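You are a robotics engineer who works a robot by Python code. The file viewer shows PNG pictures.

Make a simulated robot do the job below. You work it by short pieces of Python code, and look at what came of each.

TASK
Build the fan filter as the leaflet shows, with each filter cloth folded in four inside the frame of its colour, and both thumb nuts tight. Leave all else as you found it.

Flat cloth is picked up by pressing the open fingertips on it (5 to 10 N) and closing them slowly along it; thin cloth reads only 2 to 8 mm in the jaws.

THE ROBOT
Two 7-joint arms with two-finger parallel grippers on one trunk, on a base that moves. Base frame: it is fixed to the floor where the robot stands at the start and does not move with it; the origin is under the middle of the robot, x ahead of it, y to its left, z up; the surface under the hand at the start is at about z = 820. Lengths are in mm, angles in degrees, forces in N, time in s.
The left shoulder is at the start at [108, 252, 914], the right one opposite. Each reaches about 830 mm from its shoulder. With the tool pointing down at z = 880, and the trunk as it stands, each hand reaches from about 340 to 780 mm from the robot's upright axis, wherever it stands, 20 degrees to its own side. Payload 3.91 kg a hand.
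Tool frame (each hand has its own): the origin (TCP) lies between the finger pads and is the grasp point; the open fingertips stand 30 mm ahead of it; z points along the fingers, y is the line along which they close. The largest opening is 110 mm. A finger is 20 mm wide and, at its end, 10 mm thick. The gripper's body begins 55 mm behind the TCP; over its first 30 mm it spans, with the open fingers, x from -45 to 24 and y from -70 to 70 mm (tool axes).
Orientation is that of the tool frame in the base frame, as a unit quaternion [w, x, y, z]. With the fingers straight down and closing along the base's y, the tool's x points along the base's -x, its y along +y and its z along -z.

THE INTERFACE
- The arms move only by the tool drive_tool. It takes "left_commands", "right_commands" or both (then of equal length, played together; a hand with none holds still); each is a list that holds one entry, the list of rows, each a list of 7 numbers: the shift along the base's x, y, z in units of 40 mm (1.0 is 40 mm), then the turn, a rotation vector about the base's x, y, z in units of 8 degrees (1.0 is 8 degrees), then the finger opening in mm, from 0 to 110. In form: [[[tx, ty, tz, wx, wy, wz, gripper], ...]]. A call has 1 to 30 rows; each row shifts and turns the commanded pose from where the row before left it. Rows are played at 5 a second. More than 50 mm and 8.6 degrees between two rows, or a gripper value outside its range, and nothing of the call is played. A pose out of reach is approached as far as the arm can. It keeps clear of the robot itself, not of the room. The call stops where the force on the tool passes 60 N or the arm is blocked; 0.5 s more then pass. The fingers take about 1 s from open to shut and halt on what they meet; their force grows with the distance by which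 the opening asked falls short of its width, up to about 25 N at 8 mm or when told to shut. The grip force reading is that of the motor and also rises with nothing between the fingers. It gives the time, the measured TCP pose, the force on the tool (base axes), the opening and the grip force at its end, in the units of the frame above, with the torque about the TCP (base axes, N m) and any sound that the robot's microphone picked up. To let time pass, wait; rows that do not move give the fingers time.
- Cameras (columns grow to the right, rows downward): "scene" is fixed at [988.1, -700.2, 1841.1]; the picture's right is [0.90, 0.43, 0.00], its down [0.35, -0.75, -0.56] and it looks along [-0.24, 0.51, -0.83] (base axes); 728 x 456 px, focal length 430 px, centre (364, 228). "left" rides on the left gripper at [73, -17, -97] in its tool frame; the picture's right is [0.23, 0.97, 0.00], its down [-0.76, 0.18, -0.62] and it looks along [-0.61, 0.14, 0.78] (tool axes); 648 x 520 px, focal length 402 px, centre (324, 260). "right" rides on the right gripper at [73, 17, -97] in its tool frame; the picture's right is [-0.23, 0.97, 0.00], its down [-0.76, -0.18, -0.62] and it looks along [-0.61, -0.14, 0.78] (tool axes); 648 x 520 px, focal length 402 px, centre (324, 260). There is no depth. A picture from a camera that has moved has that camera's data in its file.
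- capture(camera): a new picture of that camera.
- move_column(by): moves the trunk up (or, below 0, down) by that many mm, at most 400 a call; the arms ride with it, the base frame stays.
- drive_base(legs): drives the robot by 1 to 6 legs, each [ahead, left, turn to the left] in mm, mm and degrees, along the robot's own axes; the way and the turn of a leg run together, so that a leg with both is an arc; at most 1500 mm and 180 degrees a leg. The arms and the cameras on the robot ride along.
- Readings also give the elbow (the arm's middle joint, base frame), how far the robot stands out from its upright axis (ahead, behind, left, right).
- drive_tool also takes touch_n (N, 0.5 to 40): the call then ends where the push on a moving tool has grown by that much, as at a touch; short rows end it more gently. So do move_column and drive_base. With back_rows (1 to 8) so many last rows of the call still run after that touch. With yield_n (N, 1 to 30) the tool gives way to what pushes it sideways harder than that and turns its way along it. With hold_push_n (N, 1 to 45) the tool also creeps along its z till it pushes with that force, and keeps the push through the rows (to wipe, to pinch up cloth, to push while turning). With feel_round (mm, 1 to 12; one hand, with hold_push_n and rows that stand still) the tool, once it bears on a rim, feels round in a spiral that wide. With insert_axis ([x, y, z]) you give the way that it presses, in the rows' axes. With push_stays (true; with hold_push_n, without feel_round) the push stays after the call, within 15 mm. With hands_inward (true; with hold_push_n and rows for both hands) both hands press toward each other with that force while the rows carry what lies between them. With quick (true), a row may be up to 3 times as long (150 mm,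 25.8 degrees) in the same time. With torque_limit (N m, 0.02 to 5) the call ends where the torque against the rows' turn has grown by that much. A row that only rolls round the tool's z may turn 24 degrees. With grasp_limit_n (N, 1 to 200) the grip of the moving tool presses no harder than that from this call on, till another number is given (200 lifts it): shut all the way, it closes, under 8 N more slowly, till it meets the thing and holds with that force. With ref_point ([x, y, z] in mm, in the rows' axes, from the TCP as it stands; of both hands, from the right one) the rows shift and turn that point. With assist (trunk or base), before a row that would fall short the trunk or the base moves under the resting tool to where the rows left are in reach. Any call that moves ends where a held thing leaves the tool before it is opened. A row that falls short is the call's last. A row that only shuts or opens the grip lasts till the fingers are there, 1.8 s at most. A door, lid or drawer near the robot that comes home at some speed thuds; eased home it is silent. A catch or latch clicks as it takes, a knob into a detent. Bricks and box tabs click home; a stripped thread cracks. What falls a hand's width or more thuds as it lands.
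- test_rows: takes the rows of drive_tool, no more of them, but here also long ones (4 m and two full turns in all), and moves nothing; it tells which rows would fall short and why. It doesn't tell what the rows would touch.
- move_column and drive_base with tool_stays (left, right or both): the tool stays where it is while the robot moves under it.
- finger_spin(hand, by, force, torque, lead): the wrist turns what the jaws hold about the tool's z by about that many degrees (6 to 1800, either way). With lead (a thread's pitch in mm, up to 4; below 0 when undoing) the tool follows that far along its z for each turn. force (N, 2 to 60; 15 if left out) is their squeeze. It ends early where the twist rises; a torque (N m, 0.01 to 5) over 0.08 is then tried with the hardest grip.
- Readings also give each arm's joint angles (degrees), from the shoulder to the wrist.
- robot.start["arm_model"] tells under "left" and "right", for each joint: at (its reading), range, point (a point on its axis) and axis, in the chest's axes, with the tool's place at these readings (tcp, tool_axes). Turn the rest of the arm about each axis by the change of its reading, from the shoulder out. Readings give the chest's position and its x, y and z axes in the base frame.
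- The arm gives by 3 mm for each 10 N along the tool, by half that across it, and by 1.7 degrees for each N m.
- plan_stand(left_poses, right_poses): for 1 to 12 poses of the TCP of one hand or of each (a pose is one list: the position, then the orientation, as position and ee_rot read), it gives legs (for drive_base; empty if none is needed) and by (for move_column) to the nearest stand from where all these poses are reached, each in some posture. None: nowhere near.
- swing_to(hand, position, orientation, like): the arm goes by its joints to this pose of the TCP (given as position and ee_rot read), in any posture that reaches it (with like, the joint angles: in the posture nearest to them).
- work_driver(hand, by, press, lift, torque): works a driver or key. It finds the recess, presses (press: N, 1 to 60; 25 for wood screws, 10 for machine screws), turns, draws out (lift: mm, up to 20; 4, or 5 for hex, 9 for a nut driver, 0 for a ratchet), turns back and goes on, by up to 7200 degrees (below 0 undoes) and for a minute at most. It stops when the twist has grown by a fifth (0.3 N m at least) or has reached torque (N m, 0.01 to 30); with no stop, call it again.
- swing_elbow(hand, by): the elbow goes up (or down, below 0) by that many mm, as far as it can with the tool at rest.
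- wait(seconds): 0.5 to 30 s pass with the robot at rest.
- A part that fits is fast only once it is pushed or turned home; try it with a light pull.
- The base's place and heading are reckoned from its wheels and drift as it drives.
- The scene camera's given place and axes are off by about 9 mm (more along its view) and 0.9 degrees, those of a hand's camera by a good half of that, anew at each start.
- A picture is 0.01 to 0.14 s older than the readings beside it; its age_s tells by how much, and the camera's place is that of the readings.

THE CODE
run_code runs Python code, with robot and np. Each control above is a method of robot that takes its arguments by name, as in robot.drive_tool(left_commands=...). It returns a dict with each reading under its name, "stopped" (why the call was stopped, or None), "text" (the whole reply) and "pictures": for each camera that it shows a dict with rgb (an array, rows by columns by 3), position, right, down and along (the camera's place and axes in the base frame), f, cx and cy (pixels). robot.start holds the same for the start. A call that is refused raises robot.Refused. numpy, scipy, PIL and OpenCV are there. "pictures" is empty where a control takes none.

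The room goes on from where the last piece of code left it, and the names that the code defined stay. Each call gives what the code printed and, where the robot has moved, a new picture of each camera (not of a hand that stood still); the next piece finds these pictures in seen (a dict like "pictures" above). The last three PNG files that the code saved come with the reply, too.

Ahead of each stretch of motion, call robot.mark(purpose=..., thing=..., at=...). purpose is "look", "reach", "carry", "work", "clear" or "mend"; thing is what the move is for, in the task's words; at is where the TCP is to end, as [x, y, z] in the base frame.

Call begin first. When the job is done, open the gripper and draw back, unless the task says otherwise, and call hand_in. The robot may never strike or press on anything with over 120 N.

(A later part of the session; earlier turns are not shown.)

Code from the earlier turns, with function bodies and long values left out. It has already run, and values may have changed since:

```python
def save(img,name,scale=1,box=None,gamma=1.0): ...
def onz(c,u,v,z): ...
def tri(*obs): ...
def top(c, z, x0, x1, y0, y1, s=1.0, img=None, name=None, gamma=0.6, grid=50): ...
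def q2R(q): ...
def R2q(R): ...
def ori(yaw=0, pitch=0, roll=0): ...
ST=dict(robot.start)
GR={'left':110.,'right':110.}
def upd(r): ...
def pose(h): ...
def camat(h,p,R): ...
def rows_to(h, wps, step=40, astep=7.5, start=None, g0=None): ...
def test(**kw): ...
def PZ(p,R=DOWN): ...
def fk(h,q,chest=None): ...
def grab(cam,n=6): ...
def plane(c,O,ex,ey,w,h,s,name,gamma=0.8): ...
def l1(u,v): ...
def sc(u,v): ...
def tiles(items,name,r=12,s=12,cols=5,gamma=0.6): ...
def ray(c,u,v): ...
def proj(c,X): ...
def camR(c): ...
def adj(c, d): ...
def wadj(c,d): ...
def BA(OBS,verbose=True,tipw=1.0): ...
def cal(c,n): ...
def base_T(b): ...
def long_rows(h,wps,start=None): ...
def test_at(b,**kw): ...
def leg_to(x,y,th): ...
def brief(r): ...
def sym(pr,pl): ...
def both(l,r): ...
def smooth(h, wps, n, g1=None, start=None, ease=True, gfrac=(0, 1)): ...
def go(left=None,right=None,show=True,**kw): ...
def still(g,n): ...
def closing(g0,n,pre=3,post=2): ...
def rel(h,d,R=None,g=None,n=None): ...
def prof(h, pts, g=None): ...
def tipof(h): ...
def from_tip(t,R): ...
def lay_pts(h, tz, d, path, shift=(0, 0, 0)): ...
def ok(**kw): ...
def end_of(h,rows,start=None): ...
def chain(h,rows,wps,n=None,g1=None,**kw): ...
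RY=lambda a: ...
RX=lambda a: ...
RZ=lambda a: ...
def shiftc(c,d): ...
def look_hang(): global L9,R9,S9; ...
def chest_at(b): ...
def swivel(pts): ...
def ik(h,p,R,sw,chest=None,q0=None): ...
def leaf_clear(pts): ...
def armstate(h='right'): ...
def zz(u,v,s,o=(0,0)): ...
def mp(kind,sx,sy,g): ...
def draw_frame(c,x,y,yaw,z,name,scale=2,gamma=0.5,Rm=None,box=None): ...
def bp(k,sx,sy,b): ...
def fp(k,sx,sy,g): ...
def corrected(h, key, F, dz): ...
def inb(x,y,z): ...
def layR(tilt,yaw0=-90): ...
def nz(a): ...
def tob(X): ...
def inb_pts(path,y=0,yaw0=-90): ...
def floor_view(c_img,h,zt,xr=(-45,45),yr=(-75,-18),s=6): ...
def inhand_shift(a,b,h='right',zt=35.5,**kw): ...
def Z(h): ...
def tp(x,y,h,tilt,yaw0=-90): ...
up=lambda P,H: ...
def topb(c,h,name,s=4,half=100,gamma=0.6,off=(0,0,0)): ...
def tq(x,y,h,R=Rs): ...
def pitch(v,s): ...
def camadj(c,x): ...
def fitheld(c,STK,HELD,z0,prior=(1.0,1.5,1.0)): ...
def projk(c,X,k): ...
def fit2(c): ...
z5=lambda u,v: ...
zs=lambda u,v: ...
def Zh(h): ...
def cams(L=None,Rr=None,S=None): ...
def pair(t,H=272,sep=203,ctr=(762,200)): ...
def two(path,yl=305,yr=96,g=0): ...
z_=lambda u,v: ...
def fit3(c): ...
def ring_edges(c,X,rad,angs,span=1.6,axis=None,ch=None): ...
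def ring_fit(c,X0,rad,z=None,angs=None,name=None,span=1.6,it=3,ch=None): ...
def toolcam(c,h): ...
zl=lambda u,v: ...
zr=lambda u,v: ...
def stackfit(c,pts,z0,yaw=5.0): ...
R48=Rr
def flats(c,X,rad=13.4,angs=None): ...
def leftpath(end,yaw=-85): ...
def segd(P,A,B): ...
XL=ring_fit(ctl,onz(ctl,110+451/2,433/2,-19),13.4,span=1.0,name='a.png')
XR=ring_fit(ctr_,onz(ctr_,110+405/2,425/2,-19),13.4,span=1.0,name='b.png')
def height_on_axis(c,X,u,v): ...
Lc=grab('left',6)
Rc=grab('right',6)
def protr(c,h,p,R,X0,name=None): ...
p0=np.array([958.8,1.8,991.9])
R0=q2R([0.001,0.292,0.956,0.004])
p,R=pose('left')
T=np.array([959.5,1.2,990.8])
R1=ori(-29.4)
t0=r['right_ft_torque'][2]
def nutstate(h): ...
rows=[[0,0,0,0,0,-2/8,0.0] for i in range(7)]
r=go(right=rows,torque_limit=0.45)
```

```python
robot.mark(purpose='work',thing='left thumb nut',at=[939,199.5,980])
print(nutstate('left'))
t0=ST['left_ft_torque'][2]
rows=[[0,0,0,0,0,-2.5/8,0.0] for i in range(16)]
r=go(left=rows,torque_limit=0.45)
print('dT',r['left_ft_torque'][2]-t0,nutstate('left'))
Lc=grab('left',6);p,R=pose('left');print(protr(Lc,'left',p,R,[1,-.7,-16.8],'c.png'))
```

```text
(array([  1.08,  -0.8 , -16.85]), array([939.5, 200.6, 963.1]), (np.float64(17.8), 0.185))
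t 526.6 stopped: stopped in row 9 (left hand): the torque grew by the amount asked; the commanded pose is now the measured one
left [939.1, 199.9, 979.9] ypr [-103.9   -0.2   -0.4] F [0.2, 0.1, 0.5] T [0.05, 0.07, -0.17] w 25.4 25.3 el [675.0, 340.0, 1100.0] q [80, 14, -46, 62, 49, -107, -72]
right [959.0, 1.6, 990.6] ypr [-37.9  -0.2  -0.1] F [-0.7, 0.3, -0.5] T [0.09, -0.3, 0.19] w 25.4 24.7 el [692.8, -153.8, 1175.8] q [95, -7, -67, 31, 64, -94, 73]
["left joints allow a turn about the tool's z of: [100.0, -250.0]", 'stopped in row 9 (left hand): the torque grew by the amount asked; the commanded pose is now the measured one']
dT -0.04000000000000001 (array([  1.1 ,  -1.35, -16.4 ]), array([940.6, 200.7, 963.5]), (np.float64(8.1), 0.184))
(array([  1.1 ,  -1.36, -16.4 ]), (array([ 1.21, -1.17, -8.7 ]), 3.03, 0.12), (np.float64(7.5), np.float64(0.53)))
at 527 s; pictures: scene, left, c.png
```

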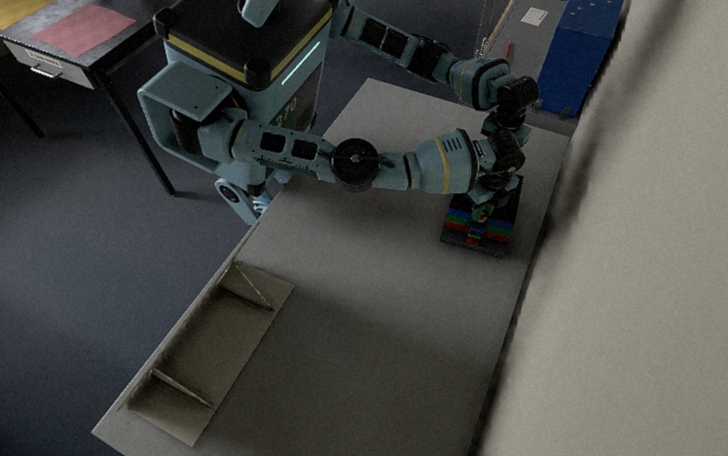

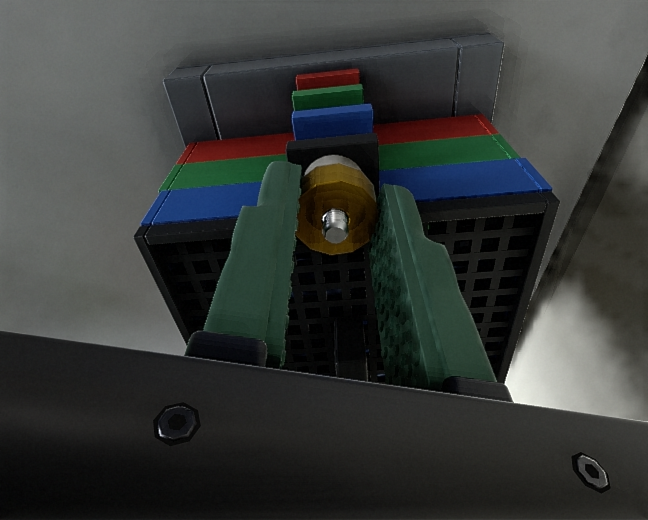

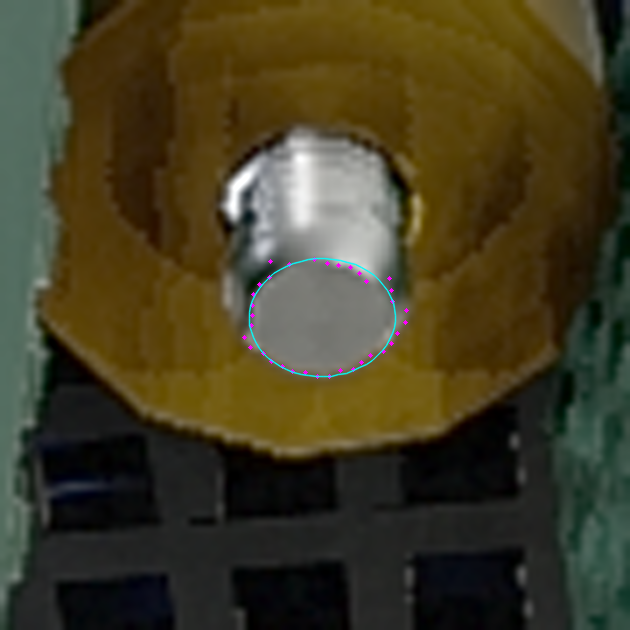

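```python
def away(h,end,yaw):
    p,R=pose(h)
    rows=prof(h,[(p,R,33),(p,R,40),(p,R,40),(p+[0,0,12],R,42),(p+[0,0,32],R,44)])
    return chain(h,rows,[(p+[-10,0,75],R),(end,ori(yaw))],14,70)
l=away('left',[770,225,1040],-25);rr=away('right',[770,-50,1045],20)
assert ok(left=l,right=rr)
print(max(np.linalg.norm(x[3:6])*8 for x in l+rr),max(np.linalg.norm(x[:3])*40 for x in l+rr))
robot.mark(purpose='clear',thing='fan filter',at=[770,225,1040])
r=go(left=l,right=rr)
Lc=grab('left',8);Rc=grab('right',8);S=grab('scene',8)
save(Lc['rgb'],'l.png',2,(60,0,640,400),0.6);save(Rc['rgb'],'r.png',2,(0,0,600,400),0.55);save(S['rgb'],'s.png',6,(420,160,560,280),0.6)
```

```text
6.29605634751533 20.0
t 531.0 stopped: None
left [769.8, 225.3, 1040.1] ypr [-24.7   0.2   0. ] F [-1.4, 1.0, -0.7] T [-0.13, -0.19, 0.01] w 69.3 0.1 el [626.1, 490.1, 1163.9] q [90, 43, -70, 113, 83, -103, 43]
right [769.2, -50.0, 1044.9] ypr [20.2  0.3 -0.1] F [0.8, -0.5, -0.3] T [0.06, 0.12, -0.01] w 70.4 0.0 el [678.9, -341.0, 1181.2] q [97, 26, -77, 106, 84, -100, 58]
["left joints allow a turn about the tool's z of: [210.0, -130.0]", "right joints allow a turn about the tool's z of: [110.0, -230.0]"]
at 531 s; pictures: scene, right, left, l.png, r.png, s.png
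```

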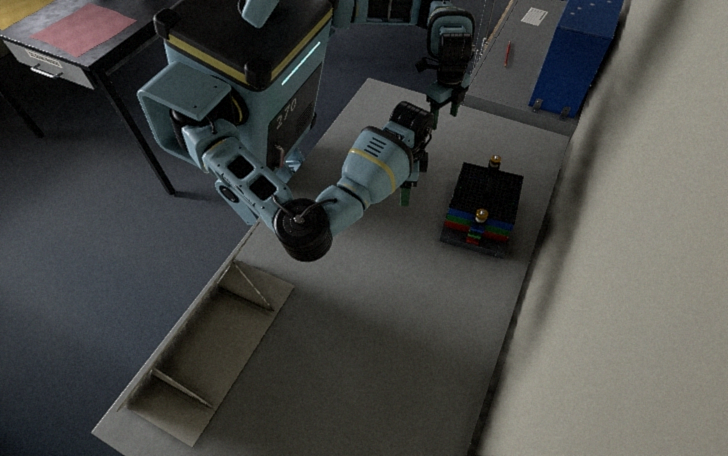

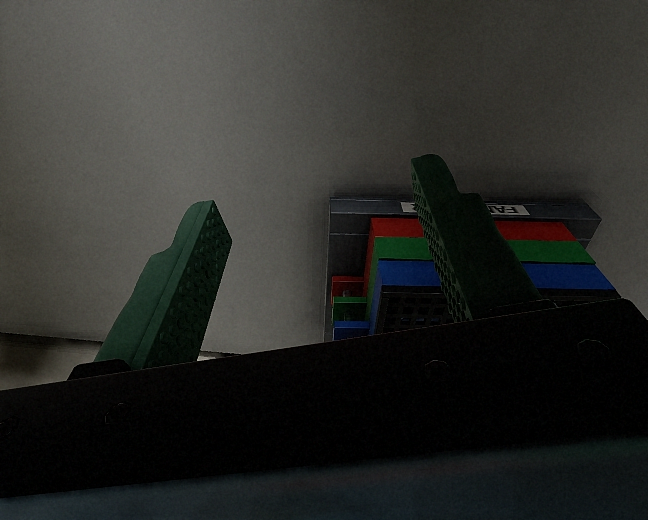

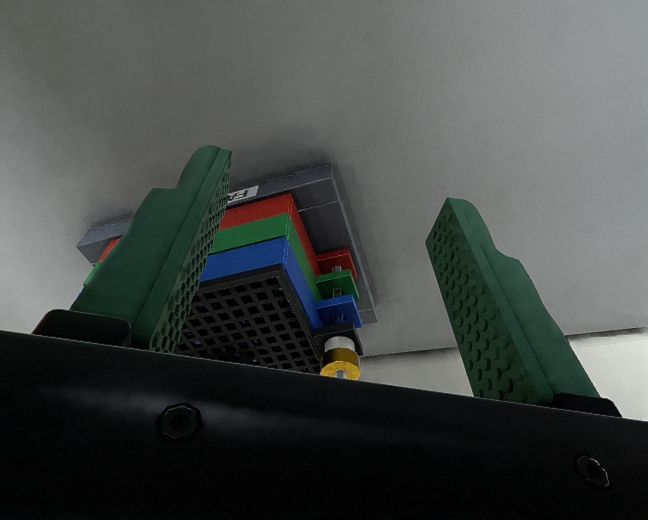

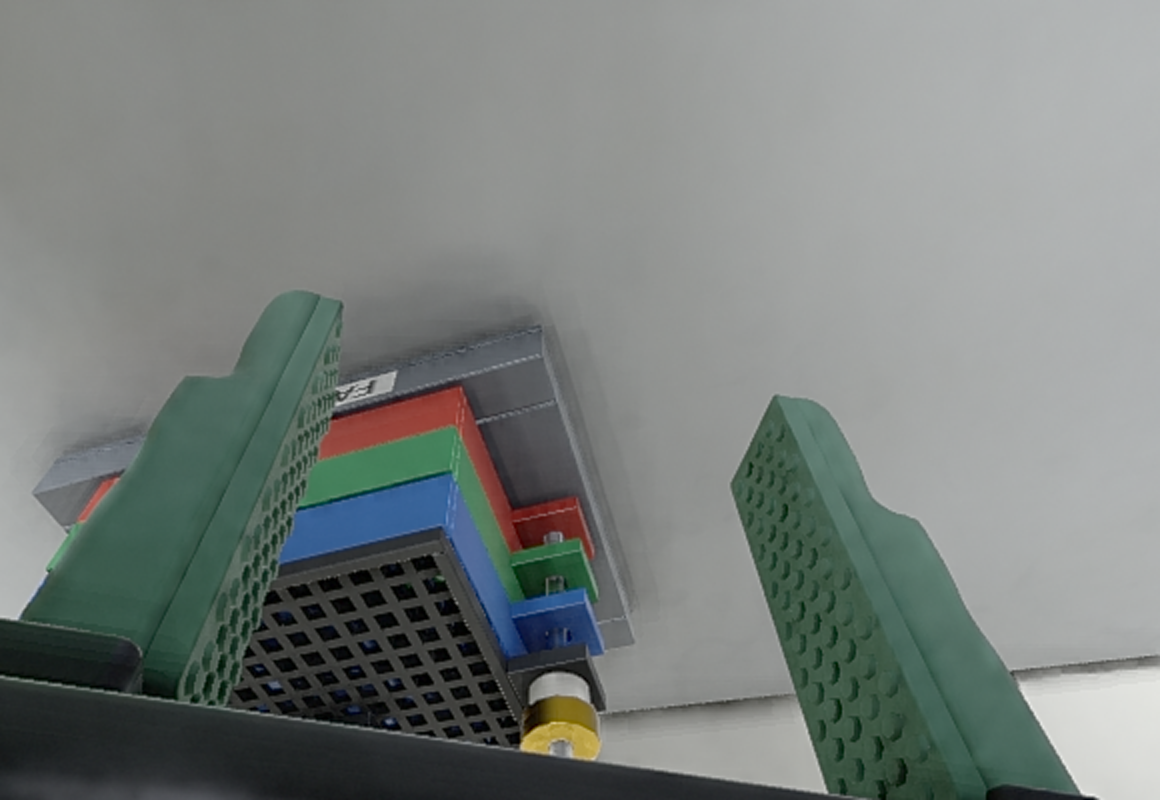

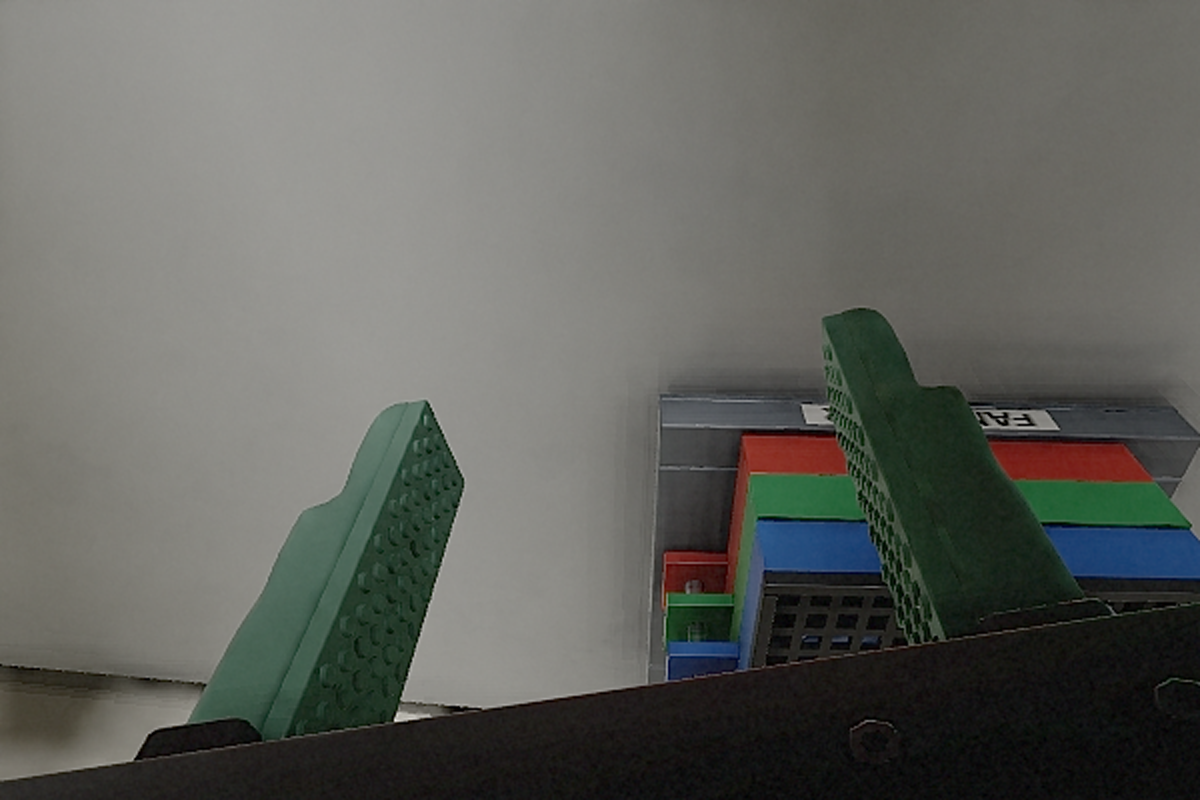

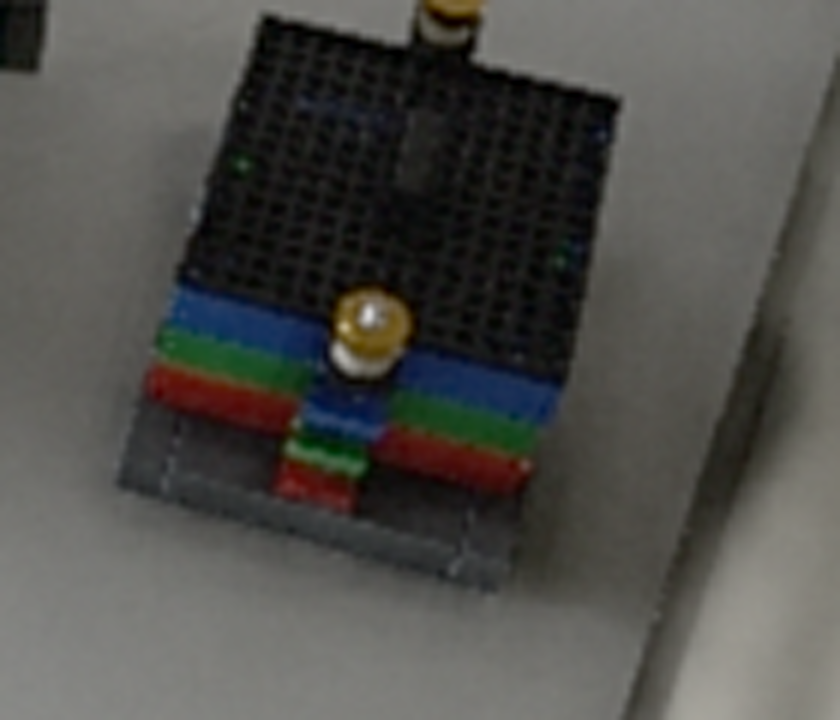

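```python
S0_=robot.start['pictures']['scene']['rgb']
save(np.vstack([np.asarray(S0_,np.float32),S['rgb']]),'s.png',1.5,None,0.75)
save(Lc['rgb'],'l.png',7,(270,230,380,390),0.55)
```

```text
at 531 s; pictures: s.png, l.png
```

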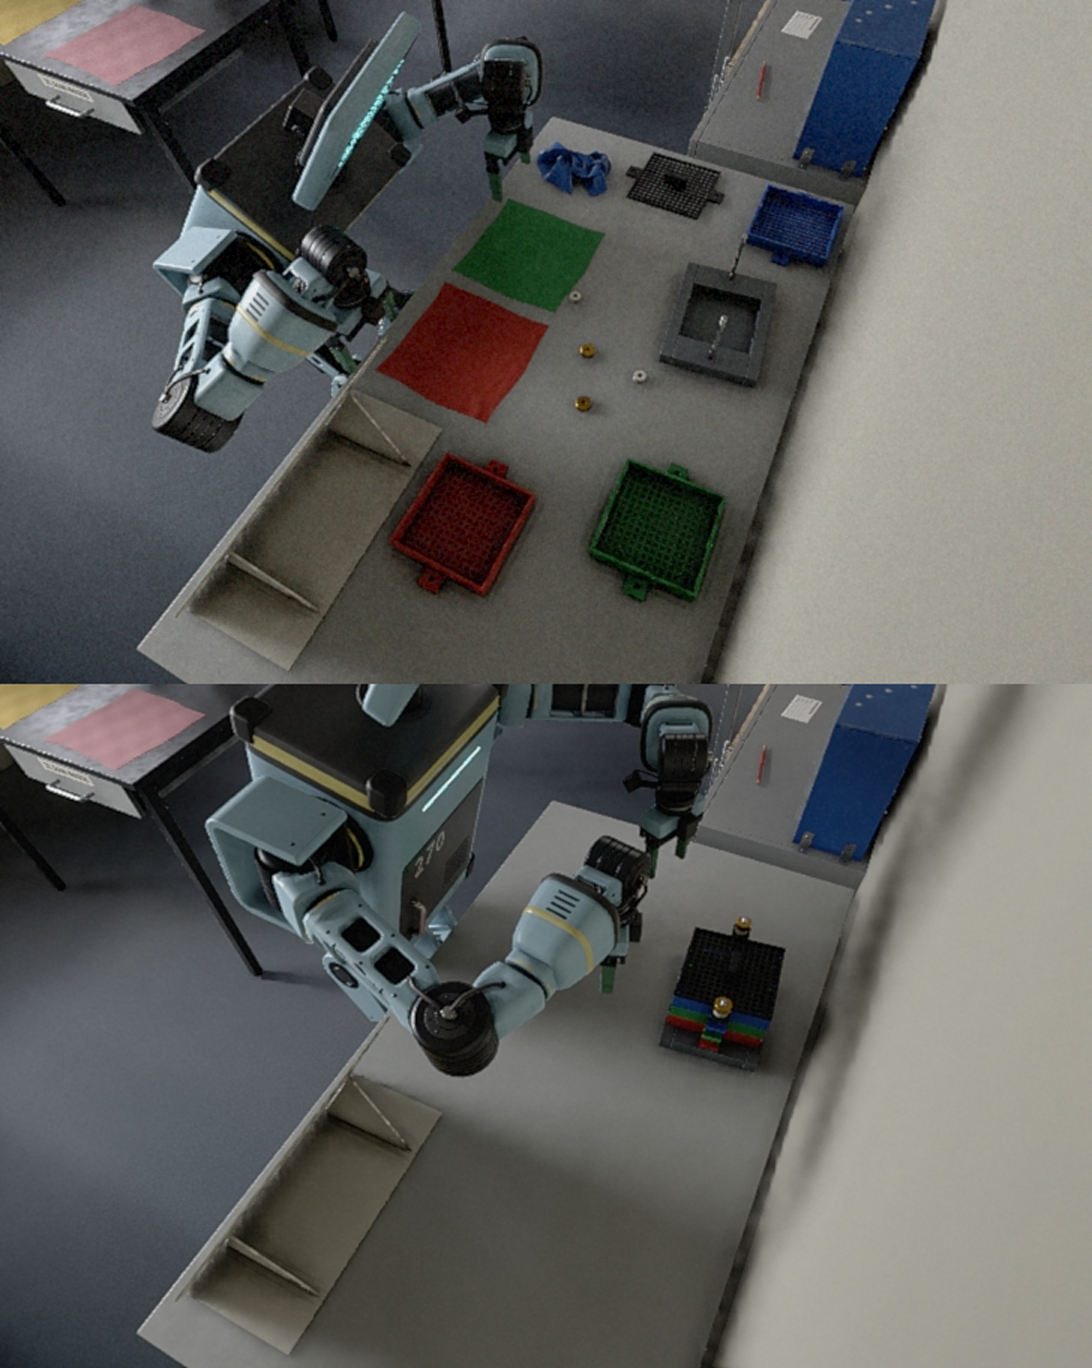

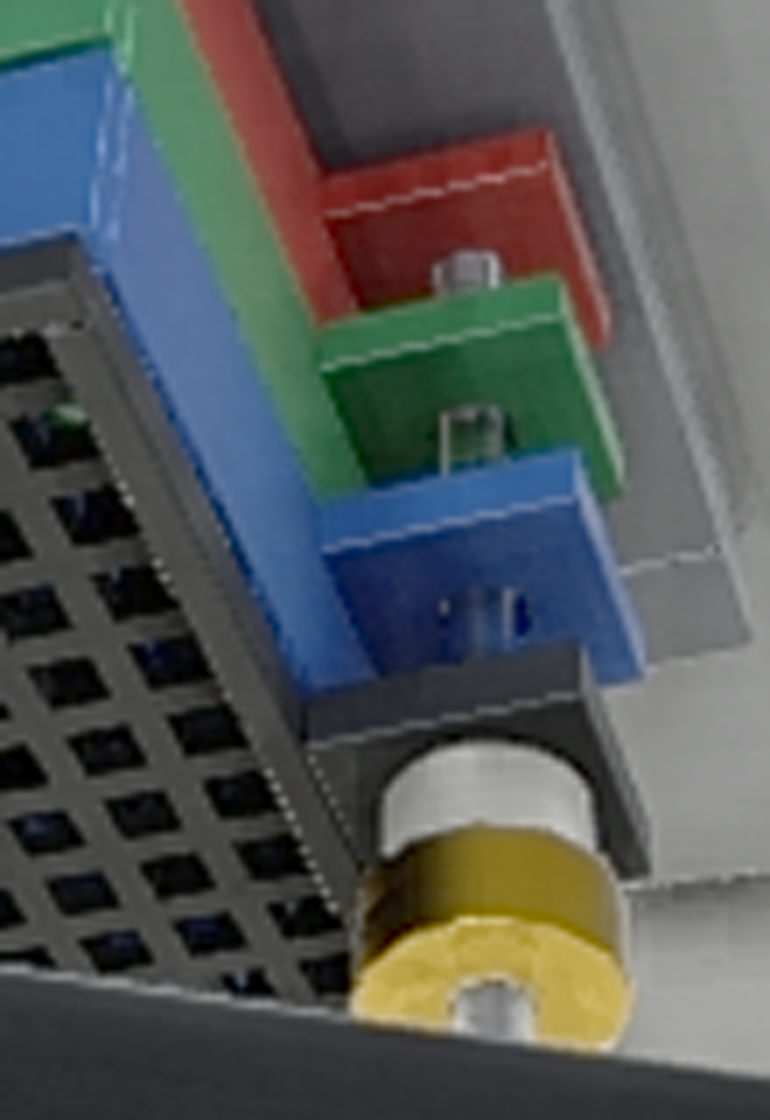

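Request:
hand_in()

```text
Handed in.
```

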